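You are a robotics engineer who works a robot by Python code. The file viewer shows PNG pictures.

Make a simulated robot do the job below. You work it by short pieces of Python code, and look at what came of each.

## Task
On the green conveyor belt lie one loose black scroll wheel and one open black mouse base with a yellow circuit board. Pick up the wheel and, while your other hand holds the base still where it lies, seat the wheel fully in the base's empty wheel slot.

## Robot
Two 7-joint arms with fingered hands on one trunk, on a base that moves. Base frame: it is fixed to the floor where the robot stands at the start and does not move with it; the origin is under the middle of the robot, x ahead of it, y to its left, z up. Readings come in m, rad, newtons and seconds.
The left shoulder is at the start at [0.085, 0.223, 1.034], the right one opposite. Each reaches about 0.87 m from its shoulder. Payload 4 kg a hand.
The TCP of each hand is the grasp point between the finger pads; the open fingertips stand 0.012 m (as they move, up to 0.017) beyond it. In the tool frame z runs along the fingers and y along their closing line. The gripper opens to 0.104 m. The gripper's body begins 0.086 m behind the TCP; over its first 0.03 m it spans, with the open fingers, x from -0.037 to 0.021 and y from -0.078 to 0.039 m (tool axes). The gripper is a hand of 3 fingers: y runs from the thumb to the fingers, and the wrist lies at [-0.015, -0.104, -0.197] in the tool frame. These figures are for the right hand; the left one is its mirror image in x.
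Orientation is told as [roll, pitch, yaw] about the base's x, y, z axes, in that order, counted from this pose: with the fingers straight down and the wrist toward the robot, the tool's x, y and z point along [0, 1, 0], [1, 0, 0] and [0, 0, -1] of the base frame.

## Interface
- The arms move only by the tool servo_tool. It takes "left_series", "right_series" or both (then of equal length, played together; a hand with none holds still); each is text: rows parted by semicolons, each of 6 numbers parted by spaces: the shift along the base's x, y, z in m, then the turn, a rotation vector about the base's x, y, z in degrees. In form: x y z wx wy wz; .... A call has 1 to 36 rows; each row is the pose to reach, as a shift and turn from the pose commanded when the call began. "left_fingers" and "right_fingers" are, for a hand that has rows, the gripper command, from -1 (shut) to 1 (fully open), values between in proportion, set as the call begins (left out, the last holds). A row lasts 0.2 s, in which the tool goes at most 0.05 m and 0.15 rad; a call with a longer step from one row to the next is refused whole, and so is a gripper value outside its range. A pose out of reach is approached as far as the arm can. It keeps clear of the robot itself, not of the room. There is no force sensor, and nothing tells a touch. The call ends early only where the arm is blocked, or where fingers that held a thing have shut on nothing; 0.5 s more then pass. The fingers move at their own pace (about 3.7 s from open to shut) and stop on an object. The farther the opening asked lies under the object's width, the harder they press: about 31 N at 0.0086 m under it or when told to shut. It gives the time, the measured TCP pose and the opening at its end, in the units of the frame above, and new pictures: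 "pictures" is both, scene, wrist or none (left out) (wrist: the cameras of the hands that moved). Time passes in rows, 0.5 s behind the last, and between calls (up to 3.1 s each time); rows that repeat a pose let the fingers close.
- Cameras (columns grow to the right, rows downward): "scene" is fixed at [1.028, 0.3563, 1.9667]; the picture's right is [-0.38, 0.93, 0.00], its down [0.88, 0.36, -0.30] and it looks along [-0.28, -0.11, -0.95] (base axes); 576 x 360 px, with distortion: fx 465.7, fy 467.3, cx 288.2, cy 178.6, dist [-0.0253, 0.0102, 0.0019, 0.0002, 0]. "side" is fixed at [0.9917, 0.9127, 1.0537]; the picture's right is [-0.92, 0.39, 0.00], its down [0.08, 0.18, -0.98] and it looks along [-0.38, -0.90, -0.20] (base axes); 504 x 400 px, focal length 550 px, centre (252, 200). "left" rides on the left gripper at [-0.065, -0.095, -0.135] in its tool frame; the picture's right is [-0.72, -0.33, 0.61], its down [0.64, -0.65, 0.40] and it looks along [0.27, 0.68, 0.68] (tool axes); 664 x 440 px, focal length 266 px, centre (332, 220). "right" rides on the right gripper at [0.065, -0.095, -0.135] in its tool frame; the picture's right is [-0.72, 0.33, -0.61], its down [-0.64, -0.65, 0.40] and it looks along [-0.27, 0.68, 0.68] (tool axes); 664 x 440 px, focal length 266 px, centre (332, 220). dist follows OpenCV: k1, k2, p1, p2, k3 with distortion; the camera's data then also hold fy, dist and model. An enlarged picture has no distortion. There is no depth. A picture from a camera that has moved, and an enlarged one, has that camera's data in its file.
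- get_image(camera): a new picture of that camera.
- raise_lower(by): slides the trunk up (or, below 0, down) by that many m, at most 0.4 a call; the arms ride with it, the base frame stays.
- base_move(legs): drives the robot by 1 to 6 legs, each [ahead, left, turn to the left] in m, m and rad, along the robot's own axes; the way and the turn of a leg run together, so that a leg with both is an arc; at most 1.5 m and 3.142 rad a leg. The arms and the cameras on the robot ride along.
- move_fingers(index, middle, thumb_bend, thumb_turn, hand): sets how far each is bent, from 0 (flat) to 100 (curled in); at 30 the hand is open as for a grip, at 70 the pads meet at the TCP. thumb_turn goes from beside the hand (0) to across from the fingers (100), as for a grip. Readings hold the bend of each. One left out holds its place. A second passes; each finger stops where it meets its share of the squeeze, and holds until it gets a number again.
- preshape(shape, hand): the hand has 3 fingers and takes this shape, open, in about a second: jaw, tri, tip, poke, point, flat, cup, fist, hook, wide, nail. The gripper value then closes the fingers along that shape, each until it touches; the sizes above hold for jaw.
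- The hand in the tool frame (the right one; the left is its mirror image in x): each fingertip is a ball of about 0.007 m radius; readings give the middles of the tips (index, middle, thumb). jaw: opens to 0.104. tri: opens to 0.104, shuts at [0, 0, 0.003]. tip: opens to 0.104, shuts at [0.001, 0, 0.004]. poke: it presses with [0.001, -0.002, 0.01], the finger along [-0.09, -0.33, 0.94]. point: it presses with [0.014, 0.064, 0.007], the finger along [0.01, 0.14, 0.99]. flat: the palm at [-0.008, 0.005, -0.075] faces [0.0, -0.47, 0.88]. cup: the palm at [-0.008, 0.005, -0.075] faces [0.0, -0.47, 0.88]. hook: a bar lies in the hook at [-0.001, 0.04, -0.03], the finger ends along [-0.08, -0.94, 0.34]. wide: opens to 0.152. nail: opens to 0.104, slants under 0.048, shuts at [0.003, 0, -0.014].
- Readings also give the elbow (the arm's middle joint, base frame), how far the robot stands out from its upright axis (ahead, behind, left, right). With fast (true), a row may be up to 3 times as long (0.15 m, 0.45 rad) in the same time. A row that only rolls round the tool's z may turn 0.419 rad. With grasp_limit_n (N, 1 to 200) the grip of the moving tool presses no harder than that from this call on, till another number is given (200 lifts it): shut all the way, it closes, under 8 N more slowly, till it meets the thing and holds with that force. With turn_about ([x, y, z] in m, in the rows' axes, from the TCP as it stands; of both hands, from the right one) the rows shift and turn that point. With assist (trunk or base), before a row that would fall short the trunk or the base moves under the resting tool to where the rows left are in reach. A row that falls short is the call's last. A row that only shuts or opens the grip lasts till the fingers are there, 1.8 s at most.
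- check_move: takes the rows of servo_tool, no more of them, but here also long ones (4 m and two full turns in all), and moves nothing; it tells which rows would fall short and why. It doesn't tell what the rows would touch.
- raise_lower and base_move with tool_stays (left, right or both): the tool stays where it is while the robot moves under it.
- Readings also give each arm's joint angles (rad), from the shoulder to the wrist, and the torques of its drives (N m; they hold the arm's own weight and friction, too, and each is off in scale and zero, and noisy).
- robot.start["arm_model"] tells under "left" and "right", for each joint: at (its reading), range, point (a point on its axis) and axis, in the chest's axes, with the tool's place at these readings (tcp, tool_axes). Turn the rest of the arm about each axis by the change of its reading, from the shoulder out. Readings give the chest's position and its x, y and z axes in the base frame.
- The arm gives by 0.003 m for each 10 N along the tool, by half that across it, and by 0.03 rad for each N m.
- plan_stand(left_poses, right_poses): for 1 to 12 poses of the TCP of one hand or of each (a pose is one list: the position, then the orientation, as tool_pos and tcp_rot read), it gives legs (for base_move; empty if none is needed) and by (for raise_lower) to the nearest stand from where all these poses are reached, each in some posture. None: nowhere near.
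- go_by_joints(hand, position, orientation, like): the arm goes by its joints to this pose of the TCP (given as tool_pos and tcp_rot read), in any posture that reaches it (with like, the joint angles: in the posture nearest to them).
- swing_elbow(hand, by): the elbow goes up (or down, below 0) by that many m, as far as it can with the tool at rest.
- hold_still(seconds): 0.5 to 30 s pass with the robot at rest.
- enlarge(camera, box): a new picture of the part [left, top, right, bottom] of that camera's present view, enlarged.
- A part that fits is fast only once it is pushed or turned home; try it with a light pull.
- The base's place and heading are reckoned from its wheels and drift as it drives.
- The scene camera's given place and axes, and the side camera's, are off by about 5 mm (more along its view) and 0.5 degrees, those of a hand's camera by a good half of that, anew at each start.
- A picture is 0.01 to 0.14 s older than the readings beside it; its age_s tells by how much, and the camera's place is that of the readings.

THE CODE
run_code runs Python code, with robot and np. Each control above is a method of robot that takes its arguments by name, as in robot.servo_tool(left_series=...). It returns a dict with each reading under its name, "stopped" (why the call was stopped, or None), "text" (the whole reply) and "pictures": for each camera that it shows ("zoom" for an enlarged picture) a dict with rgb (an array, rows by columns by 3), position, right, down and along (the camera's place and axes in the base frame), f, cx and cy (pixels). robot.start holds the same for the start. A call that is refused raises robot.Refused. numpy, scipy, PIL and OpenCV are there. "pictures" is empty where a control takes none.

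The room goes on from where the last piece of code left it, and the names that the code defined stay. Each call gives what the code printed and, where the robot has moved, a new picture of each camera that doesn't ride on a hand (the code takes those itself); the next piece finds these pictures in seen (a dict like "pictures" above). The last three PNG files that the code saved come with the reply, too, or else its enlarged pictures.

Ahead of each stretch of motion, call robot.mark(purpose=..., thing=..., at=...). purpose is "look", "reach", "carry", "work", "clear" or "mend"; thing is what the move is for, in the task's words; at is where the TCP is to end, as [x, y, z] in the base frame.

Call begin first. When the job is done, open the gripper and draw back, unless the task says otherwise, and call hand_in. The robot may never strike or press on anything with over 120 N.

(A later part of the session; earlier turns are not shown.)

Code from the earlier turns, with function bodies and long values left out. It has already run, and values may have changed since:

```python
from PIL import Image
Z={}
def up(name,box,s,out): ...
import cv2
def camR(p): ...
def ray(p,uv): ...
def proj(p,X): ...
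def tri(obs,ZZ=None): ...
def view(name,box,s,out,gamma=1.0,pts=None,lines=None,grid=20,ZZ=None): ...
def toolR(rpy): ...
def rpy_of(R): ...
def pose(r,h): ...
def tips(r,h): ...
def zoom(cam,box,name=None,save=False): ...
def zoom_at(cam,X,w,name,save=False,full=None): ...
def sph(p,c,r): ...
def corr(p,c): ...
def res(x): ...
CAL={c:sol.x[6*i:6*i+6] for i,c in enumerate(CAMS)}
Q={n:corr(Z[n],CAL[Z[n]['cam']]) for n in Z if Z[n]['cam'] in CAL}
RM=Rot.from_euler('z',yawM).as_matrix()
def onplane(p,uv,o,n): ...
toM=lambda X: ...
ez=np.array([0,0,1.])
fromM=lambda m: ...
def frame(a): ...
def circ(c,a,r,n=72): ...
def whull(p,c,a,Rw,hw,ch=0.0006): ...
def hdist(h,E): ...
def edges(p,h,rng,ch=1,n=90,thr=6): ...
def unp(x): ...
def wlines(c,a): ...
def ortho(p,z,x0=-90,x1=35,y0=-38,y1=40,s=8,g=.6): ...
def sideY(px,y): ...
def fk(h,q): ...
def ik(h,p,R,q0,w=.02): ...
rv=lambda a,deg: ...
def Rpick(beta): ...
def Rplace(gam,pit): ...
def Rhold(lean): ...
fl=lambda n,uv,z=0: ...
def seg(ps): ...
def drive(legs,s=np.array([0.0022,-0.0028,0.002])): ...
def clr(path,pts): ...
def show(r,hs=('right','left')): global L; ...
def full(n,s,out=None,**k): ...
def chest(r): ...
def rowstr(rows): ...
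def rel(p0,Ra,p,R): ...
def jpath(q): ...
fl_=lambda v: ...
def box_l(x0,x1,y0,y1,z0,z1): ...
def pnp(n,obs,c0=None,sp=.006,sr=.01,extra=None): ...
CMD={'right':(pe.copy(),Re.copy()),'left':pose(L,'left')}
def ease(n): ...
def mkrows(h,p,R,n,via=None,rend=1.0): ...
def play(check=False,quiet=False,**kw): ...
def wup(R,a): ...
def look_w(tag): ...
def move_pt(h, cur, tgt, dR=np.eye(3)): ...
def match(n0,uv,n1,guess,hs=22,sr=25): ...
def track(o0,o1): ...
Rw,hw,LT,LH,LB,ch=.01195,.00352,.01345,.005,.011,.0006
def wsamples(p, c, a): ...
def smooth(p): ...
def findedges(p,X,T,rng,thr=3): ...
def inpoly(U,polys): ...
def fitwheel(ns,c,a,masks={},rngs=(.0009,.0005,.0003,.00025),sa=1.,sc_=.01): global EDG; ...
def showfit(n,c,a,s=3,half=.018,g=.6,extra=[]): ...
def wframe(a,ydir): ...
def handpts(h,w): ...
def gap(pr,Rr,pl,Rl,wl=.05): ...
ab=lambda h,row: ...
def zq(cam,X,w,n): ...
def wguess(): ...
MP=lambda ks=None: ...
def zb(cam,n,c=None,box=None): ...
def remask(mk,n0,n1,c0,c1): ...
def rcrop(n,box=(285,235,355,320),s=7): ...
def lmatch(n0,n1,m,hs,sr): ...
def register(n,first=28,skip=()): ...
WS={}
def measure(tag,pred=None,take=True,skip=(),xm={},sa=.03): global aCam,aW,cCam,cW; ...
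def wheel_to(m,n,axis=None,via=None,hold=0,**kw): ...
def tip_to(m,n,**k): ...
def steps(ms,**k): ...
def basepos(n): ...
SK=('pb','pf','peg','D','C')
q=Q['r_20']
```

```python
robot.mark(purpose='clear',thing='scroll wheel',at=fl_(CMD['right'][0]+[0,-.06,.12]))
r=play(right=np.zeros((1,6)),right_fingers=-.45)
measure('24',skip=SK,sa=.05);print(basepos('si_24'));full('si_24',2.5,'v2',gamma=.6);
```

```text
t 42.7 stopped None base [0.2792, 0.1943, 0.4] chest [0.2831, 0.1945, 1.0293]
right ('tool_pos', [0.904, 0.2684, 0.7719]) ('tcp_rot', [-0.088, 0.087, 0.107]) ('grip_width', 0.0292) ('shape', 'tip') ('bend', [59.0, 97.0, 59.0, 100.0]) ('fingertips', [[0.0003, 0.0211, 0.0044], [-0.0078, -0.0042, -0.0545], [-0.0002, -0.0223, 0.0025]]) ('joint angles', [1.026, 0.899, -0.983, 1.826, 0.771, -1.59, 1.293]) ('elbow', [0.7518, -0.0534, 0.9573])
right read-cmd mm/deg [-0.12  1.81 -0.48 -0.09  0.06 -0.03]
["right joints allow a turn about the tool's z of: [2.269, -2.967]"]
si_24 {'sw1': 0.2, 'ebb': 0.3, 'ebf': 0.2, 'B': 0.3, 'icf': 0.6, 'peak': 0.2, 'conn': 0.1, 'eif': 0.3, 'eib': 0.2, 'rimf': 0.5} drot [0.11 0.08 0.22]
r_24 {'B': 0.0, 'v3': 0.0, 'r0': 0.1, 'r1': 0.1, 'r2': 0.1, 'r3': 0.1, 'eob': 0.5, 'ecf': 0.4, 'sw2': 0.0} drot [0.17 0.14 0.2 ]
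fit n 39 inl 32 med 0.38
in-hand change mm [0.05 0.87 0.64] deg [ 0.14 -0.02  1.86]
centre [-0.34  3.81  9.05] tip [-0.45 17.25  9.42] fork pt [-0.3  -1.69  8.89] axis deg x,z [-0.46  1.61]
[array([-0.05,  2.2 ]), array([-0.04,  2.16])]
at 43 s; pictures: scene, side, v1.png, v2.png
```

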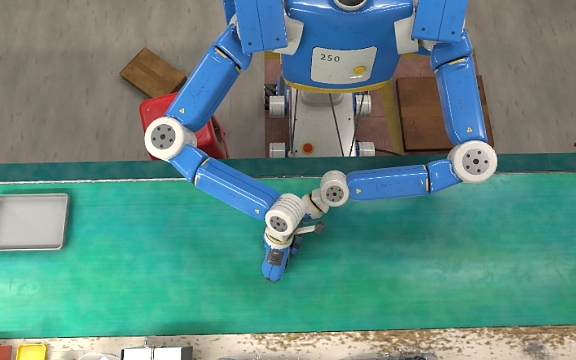

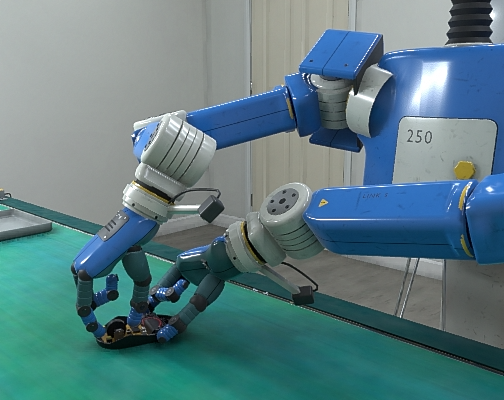

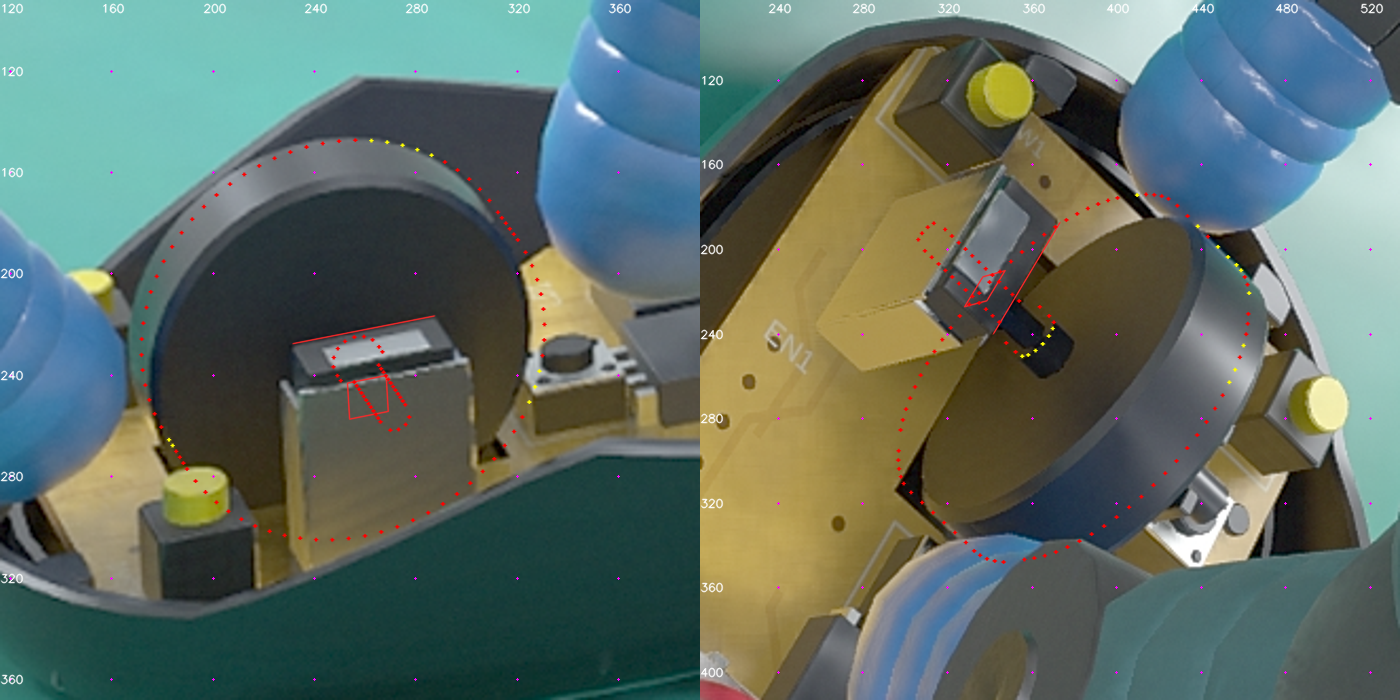

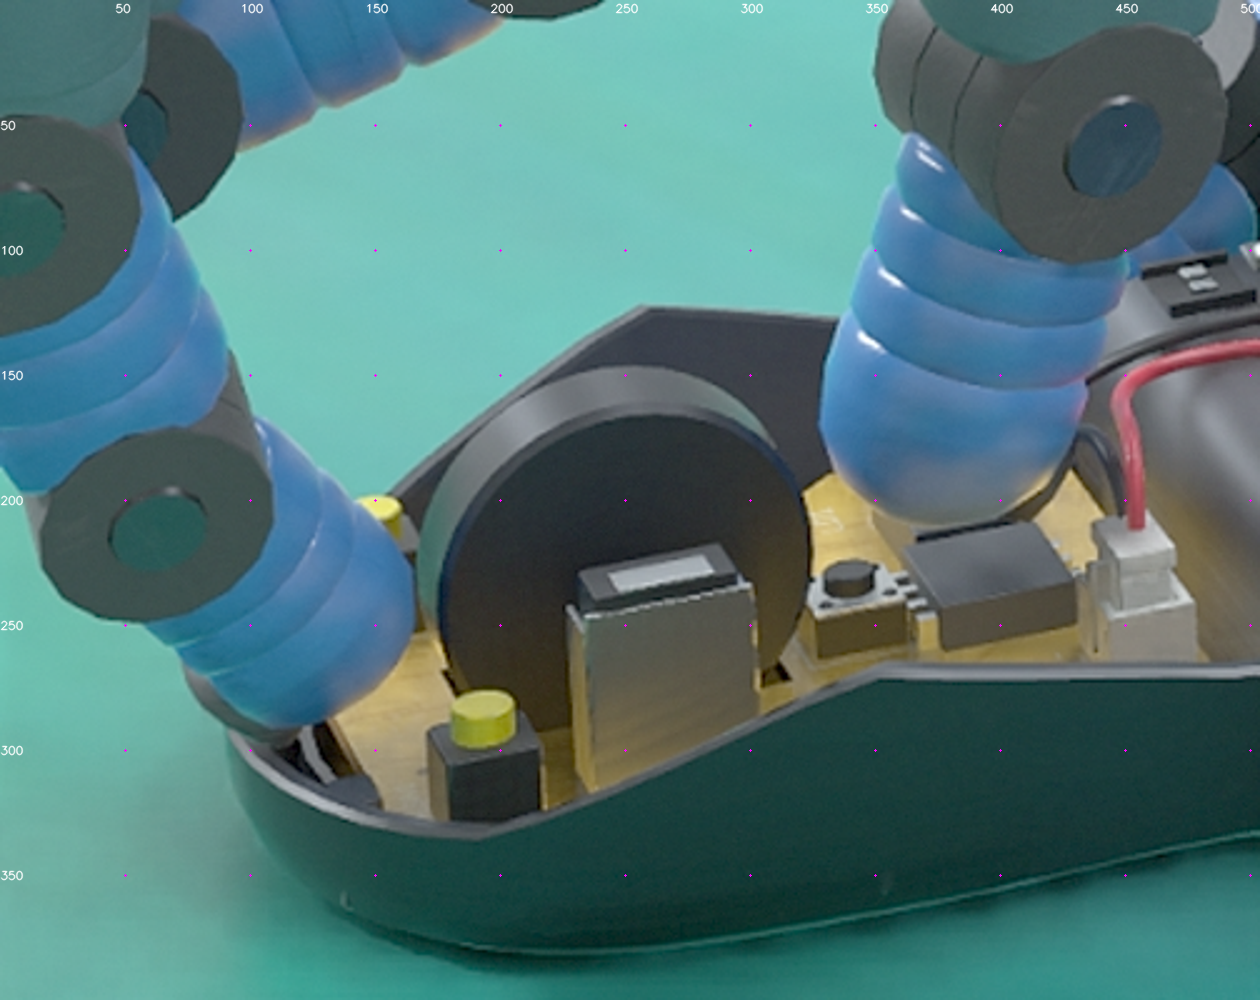

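```python
def omask(n): return [cv2.convexHull(proj(Q[n],np.vstack(box_l(*b))).astype(np.float32))[:,0] for b in[(-5.8,5.8,11.5,17,-8,13.5),(8.7,15.2,13.8,20.4,-8,8.2),(-30,20,5.8,40,-30,.3)]]
ns=['si_24','r_24'];cF,aF=fitwheel(ns,WS['23'][0],WS['23'][1],{n:omask(n) for n in ns},rngs=(.0006,.0004,.0003),sa=.05)
print('centre',toM(cF),'tip',toM(cF+aF*LT),np.degrees(aF@RM)[[0,2]])
Image.fromarray(np.hstack([showfit(n,cF,aF,half=.02) for n in ns])).save('v1.png')
```

```text
fit n 138 inl 129 med 0.22
centre [-0.05  1.41  8.35] tip [ 0.01 14.86  8.24] [ 0.2826 -0.4844]
at 43 s; pictures: v1.png
```

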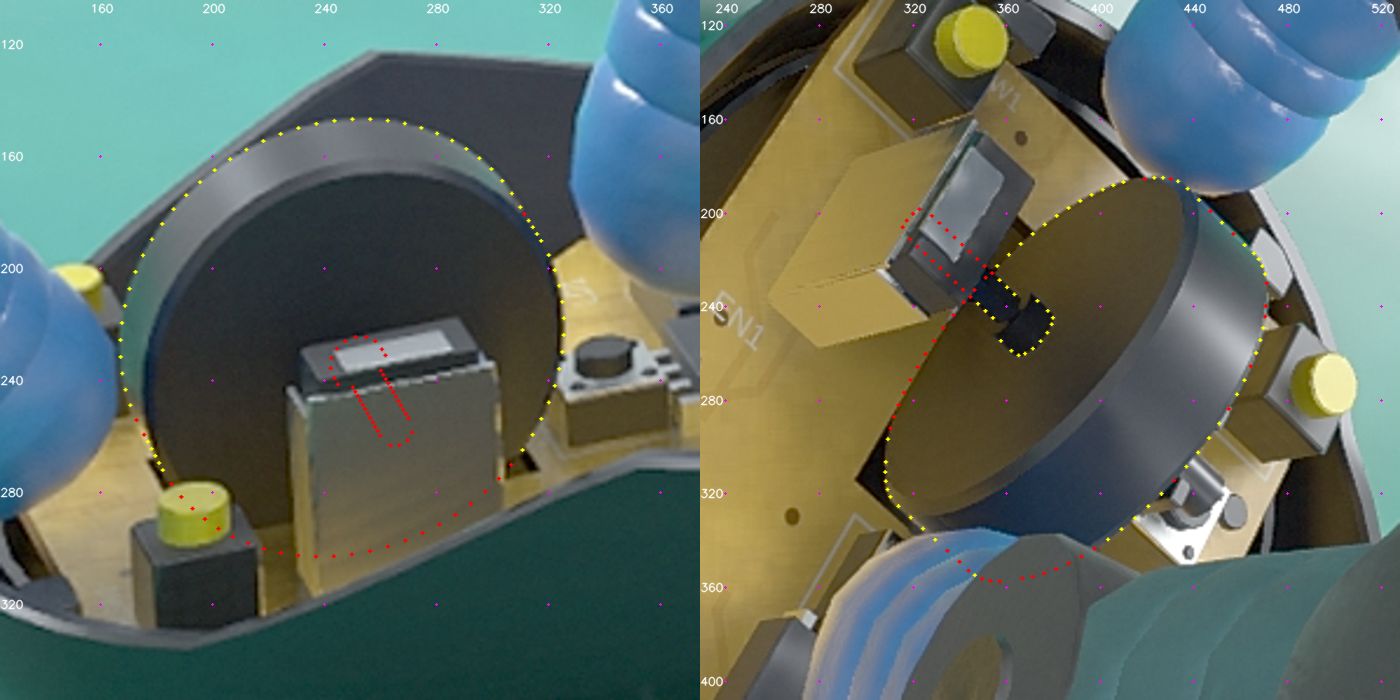

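```python
pR1=CMD['right'][0]+ez*.035;pR2=CMD['right'][0]+np.array([-.02,-.12,.15]);pL2=CMD['left'][0]+np.array([-.10,.07,.11])
robot.mark(purpose='clear',thing='scroll wheel',at=fl_(pR2))
r=play(right=mkrows('right',pR1,CMD['right'][1],5),left=np.zeros((5,6)),left_fingers=.55)
assert r['stopped'] is None and r['left_grip_width']>.07
rowsR=mkrows('right',pR2,CMD['right'][1],12,via=[CMD['right'][0]+[0,-.02,.08]])
rowsL=mkrows('left',pL2,CMD['left'][1],12,via=[CMD['left'][0]+[-.05,-.005,.06]])
g=[gap(*ab('right',a),*ab('left',b))[0] for a,b in zip(rowsR,rowsL)];print(g);assert min(g)>15
robot.mark(purpose='clear',thing='mouse base',at=fl_(pL2))
r=play(right=rowsR,left=rowsL,left_fingers=1,right_fingers=1)
zb('side','si_25');register('si_25',skip=SK);print(basepos('si_25'))
zoom('scene',[260,250,292,276],'sc_25');Q['sc_25']=corr(Z['sc_25'],CAL['scene'])
full('si_25',2.5,'v1',gamma=.7,grid=0);full('sc_25',2.5,'v2',gamma=.7,grid=0);
```

```text
t 44.0 stopped None base [0.2793, 0.1943, 0.4] chest [0.2833, 0.1944, 1.0293]
right ('tool_pos', [0.9042, 0.2667, 0.8094]) ('tcp_rot', [-0.088, 0.087, 0.107]) ('grip_width', 0.03) ('shape', 'tip') ('bend', [59.0, 94.0, 59.0, 100.0]) ('fingertips', [[0.0003, 0.0211, 0.0044], [-0.0078, -0.004, -0.0484], [-0.0002, -0.0223, 0.0025]]) ('joint angles', [1.07, 0.916, -0.941, 1.841, 0.826, -1.644, 1.271]) ('elbow', [0.7548, -0.0524, 0.9766])
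left ('tool_pos', [0.858, 0.2593, 0.7632]) ('tcp_rot', [0.908, 0.005, -1.395]) ('grip_width', 0.0852) ('shape', 'tip') ('bend', [38.0, 93.0, 38.0, 99.0]) ('fingertips', [[0.0, 0.0478, 0.005], [0.0088, -0.004, -0.0478], [-0.0002, -0.048, 0.002]]) ('joint angles', [1.239, 0.499, -1.426, 1.775, 0.384, -0.618, -0.056]) ('elbow', [0.5312, 0.6085, 0.9528])
right read-cmd mm/deg [ 0.08  0.11  2.02 -0.09  0.06 -0.03]
left read-cmd mm/deg [ 1.08 -1.6  -1.6   0.29  0.03  0.09]
["left joints allow a turn about the tool's z of: [0.698, -1.396]", "right joints allow a turn about the tool's z of: [2.269, -2.793]"]
[30, 35, 42, 49, 56, 64, 76, 94, 109, 118, 126, 129]
t 46.7 stopped None base [0.2792, 0.1943, 0.4] chest [0.2831, 0.1945, 1.0318]
right ('tool_pos', [0.8842, 0.1446, 0.9253]) ('tcp_rot', [-0.088, 0.087, 0.107]) ('grip_width', 0.0956) ('shape', 'tip') ('bend', [31.0, 93.0, 34.0, 98.0]) ('fingertips', [[-0.0002, 0.0559, 0.003], [-0.0078, -0.004, -0.0484], [0.0003, -0.0588, 0.0015]]) ('joint angles', [1.033, 1.325, -0.682, 2.084, 1.143, -1.693, 1.148]) ('elbow', [0.71, -0.1614, 1.0467])
left ('tool_pos', [0.7565, 0.3311, 0.8722]) ('tcp_rot', [0.908, 0.003, -1.397]) ('grip_width', 0.095) ('shape', 'tip') ('bend', [31.0, 93.0, 34.0, 98.0]) ('fingertips', [[0.0009, 0.057, 0.0034], [0.0092, -0.0039, -0.0468], [0.0004, -0.0585, 0.0007]]) ('joint angles', [1.342, 0.927, -1.333, 2.292, 0.578, -0.735, -0.03]) ('elbow', [0.4584, 0.7, 1.0382])
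right read-cmd mm/deg [ 0.08 -1.99  2.92 -0.09  0.06 -0.03]
left read-cmd mm/deg [-0.42  0.2  -2.6   0.17  0.01 -0.03]
["left joints allow a turn about the tool's z of: [2.793, -2.269]", "right joints allow a turn about the tool's z of: [2.443, -3.665]"]
si_25 {'sw1': 0.3, 'ebb': 0.2, 'ebf': 0.0, 'B': 0.2, 'icf': 0.4, 'peak': 0.0, 'conn': 0.1, 'eif': 0.1, 'eib': 0.3, 'rimf': 0.2} drot [-0.03  0.03 -0.19]
[array([0.16, 2.2 ]), array([0.17, 2.11])]
at 47 s; pictures: scene, side, v1.png, v2.png
```

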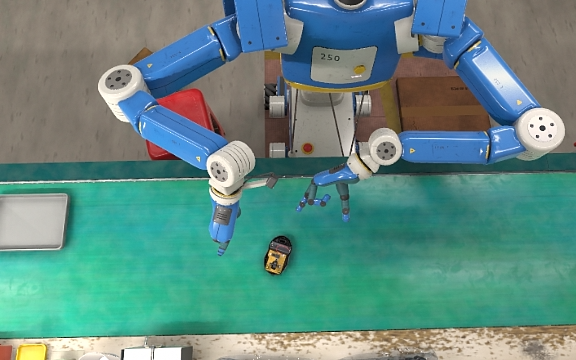

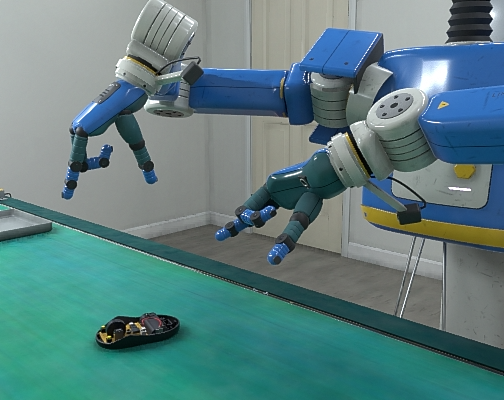

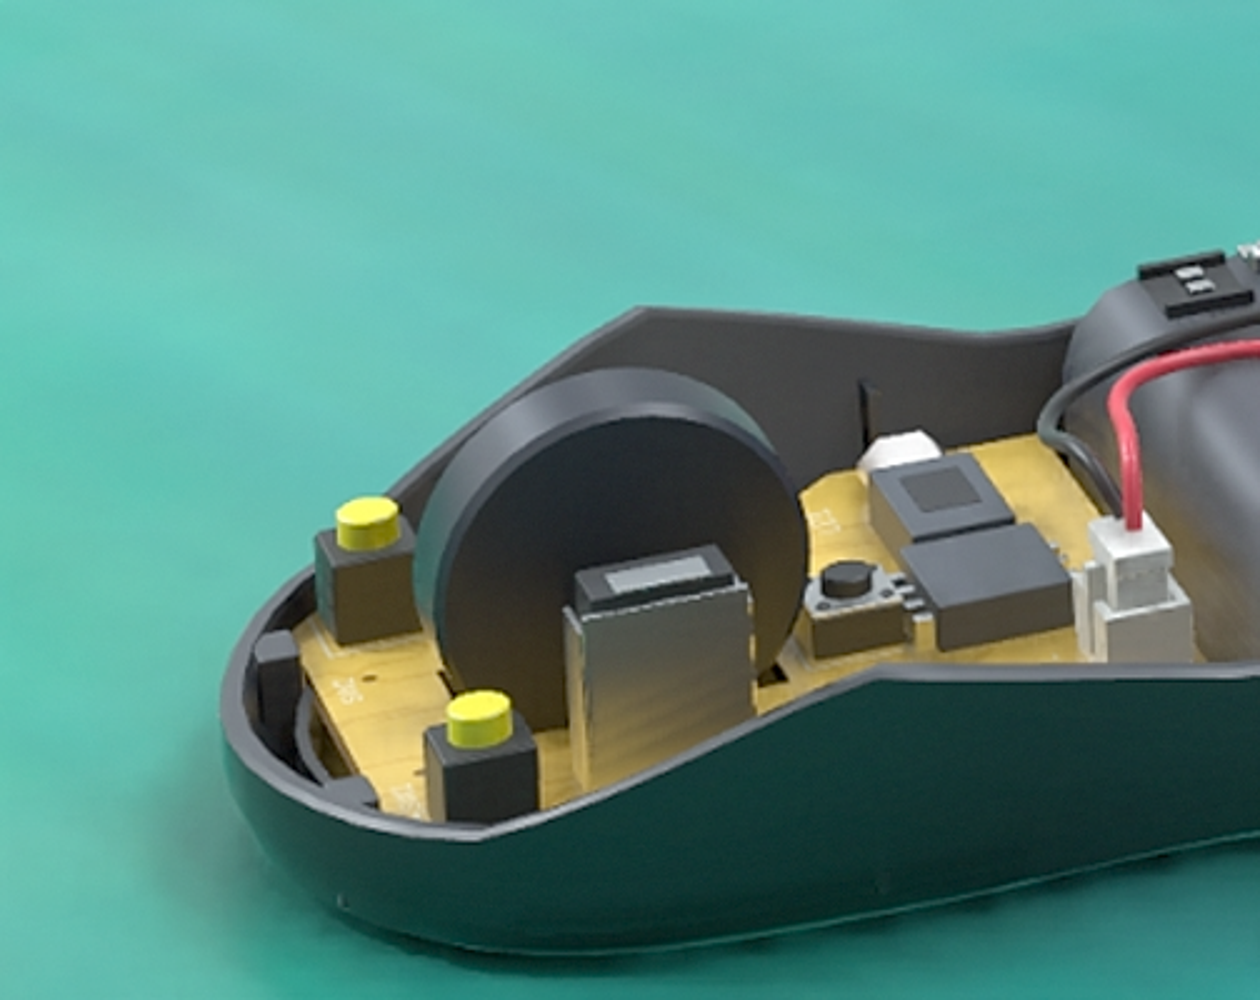

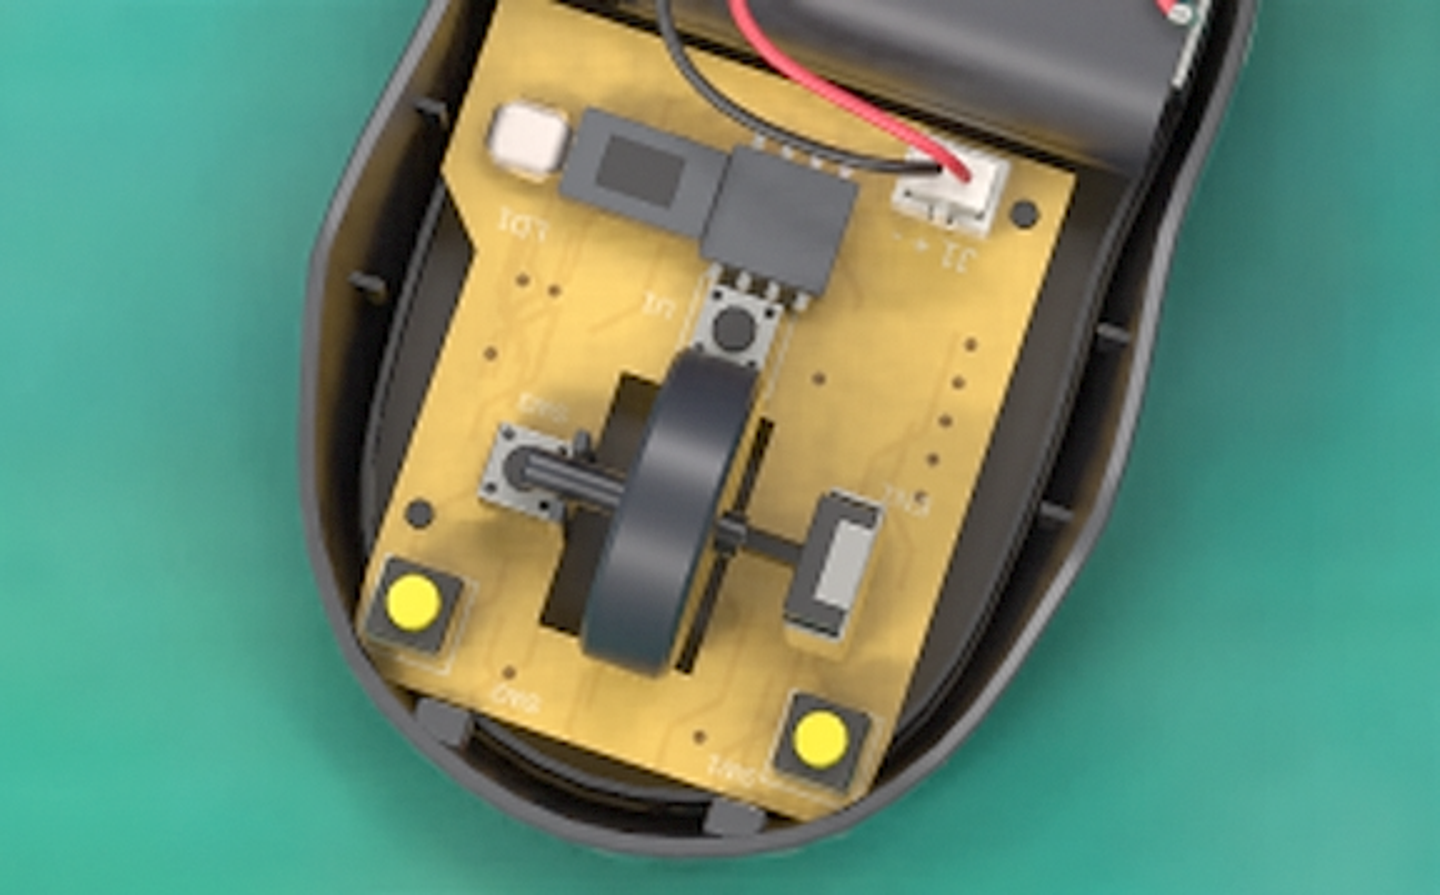

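```python
ob=dict(sw1=(820,739),sw2=(413,602),sw4=(735,330),A=(623,372),B=(774,421),C=(691,674),D=(539,622),v1=(699,738),v2=(509,673),v3=(819,379),r0=(970,344),r1=(958,383),r2=(945,421),r3=(933,459),peg=(419,513))
pnp('sc_25',{k:np.array(v)/2.5 for k,v in ob.items()},sp=.004,sr=.002)
ns=['si_25','sc_25'];cF,aF=fitwheel(ns,cF,aF,{n:omask(n) for n in ns},rngs=(.0005,.0004,.0003),sa=.05)
print('centre',toM(cF),'tip',toM(cF+aF*LT),np.degrees(aF@RM)[[0,2]])
Image.fromarray(np.hstack([showfit(n,cF,aF,half=.02) for n in ns])).save('v1.png')
```

```text
sc_25 rms px 0.2917781867447883 shift [-0.0004 -0.0018 -0.0001] rot [-0.0003 -0.0001  0.0016]
fit n 146 inl 143 med 0.2
centre [-0.09  1.5   8.33] tip [-0.05 14.94  8.14] [ 0.1677 -0.7876]
at 47 s; pictures: v1.png
```

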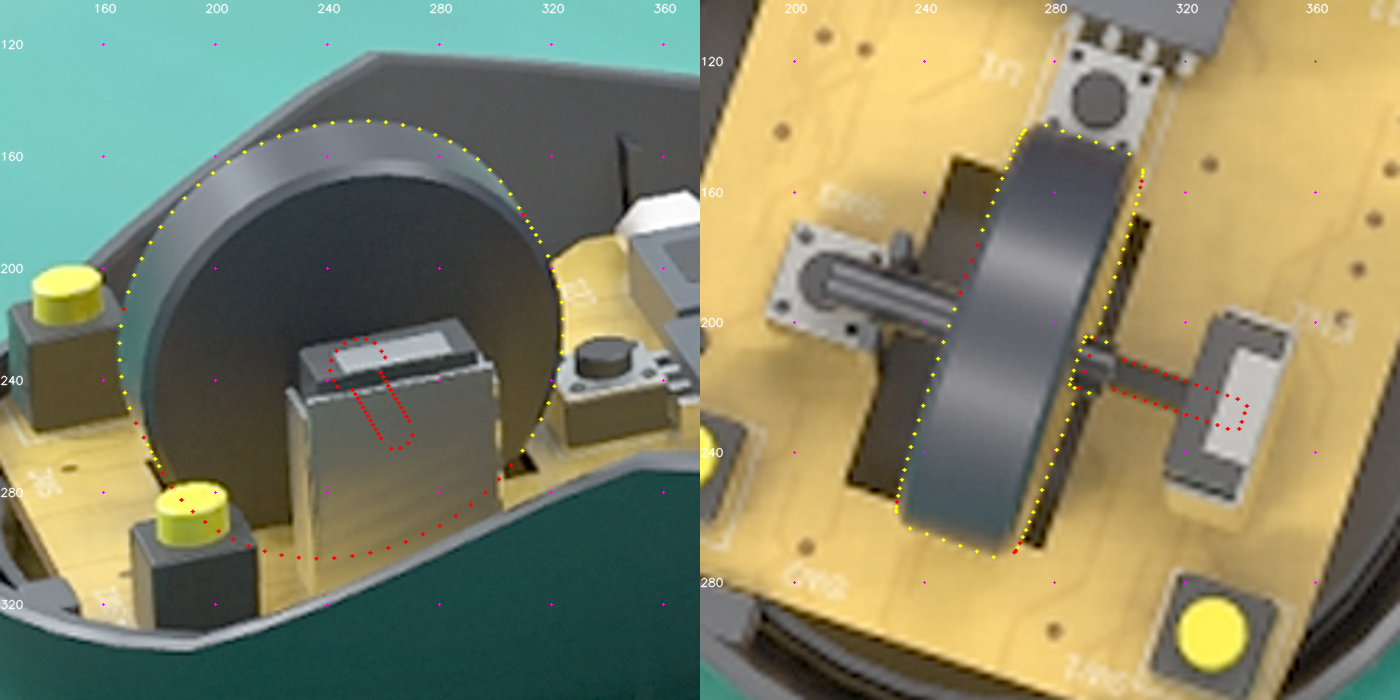

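Request:
hand_in()

```text
Handed in.
```

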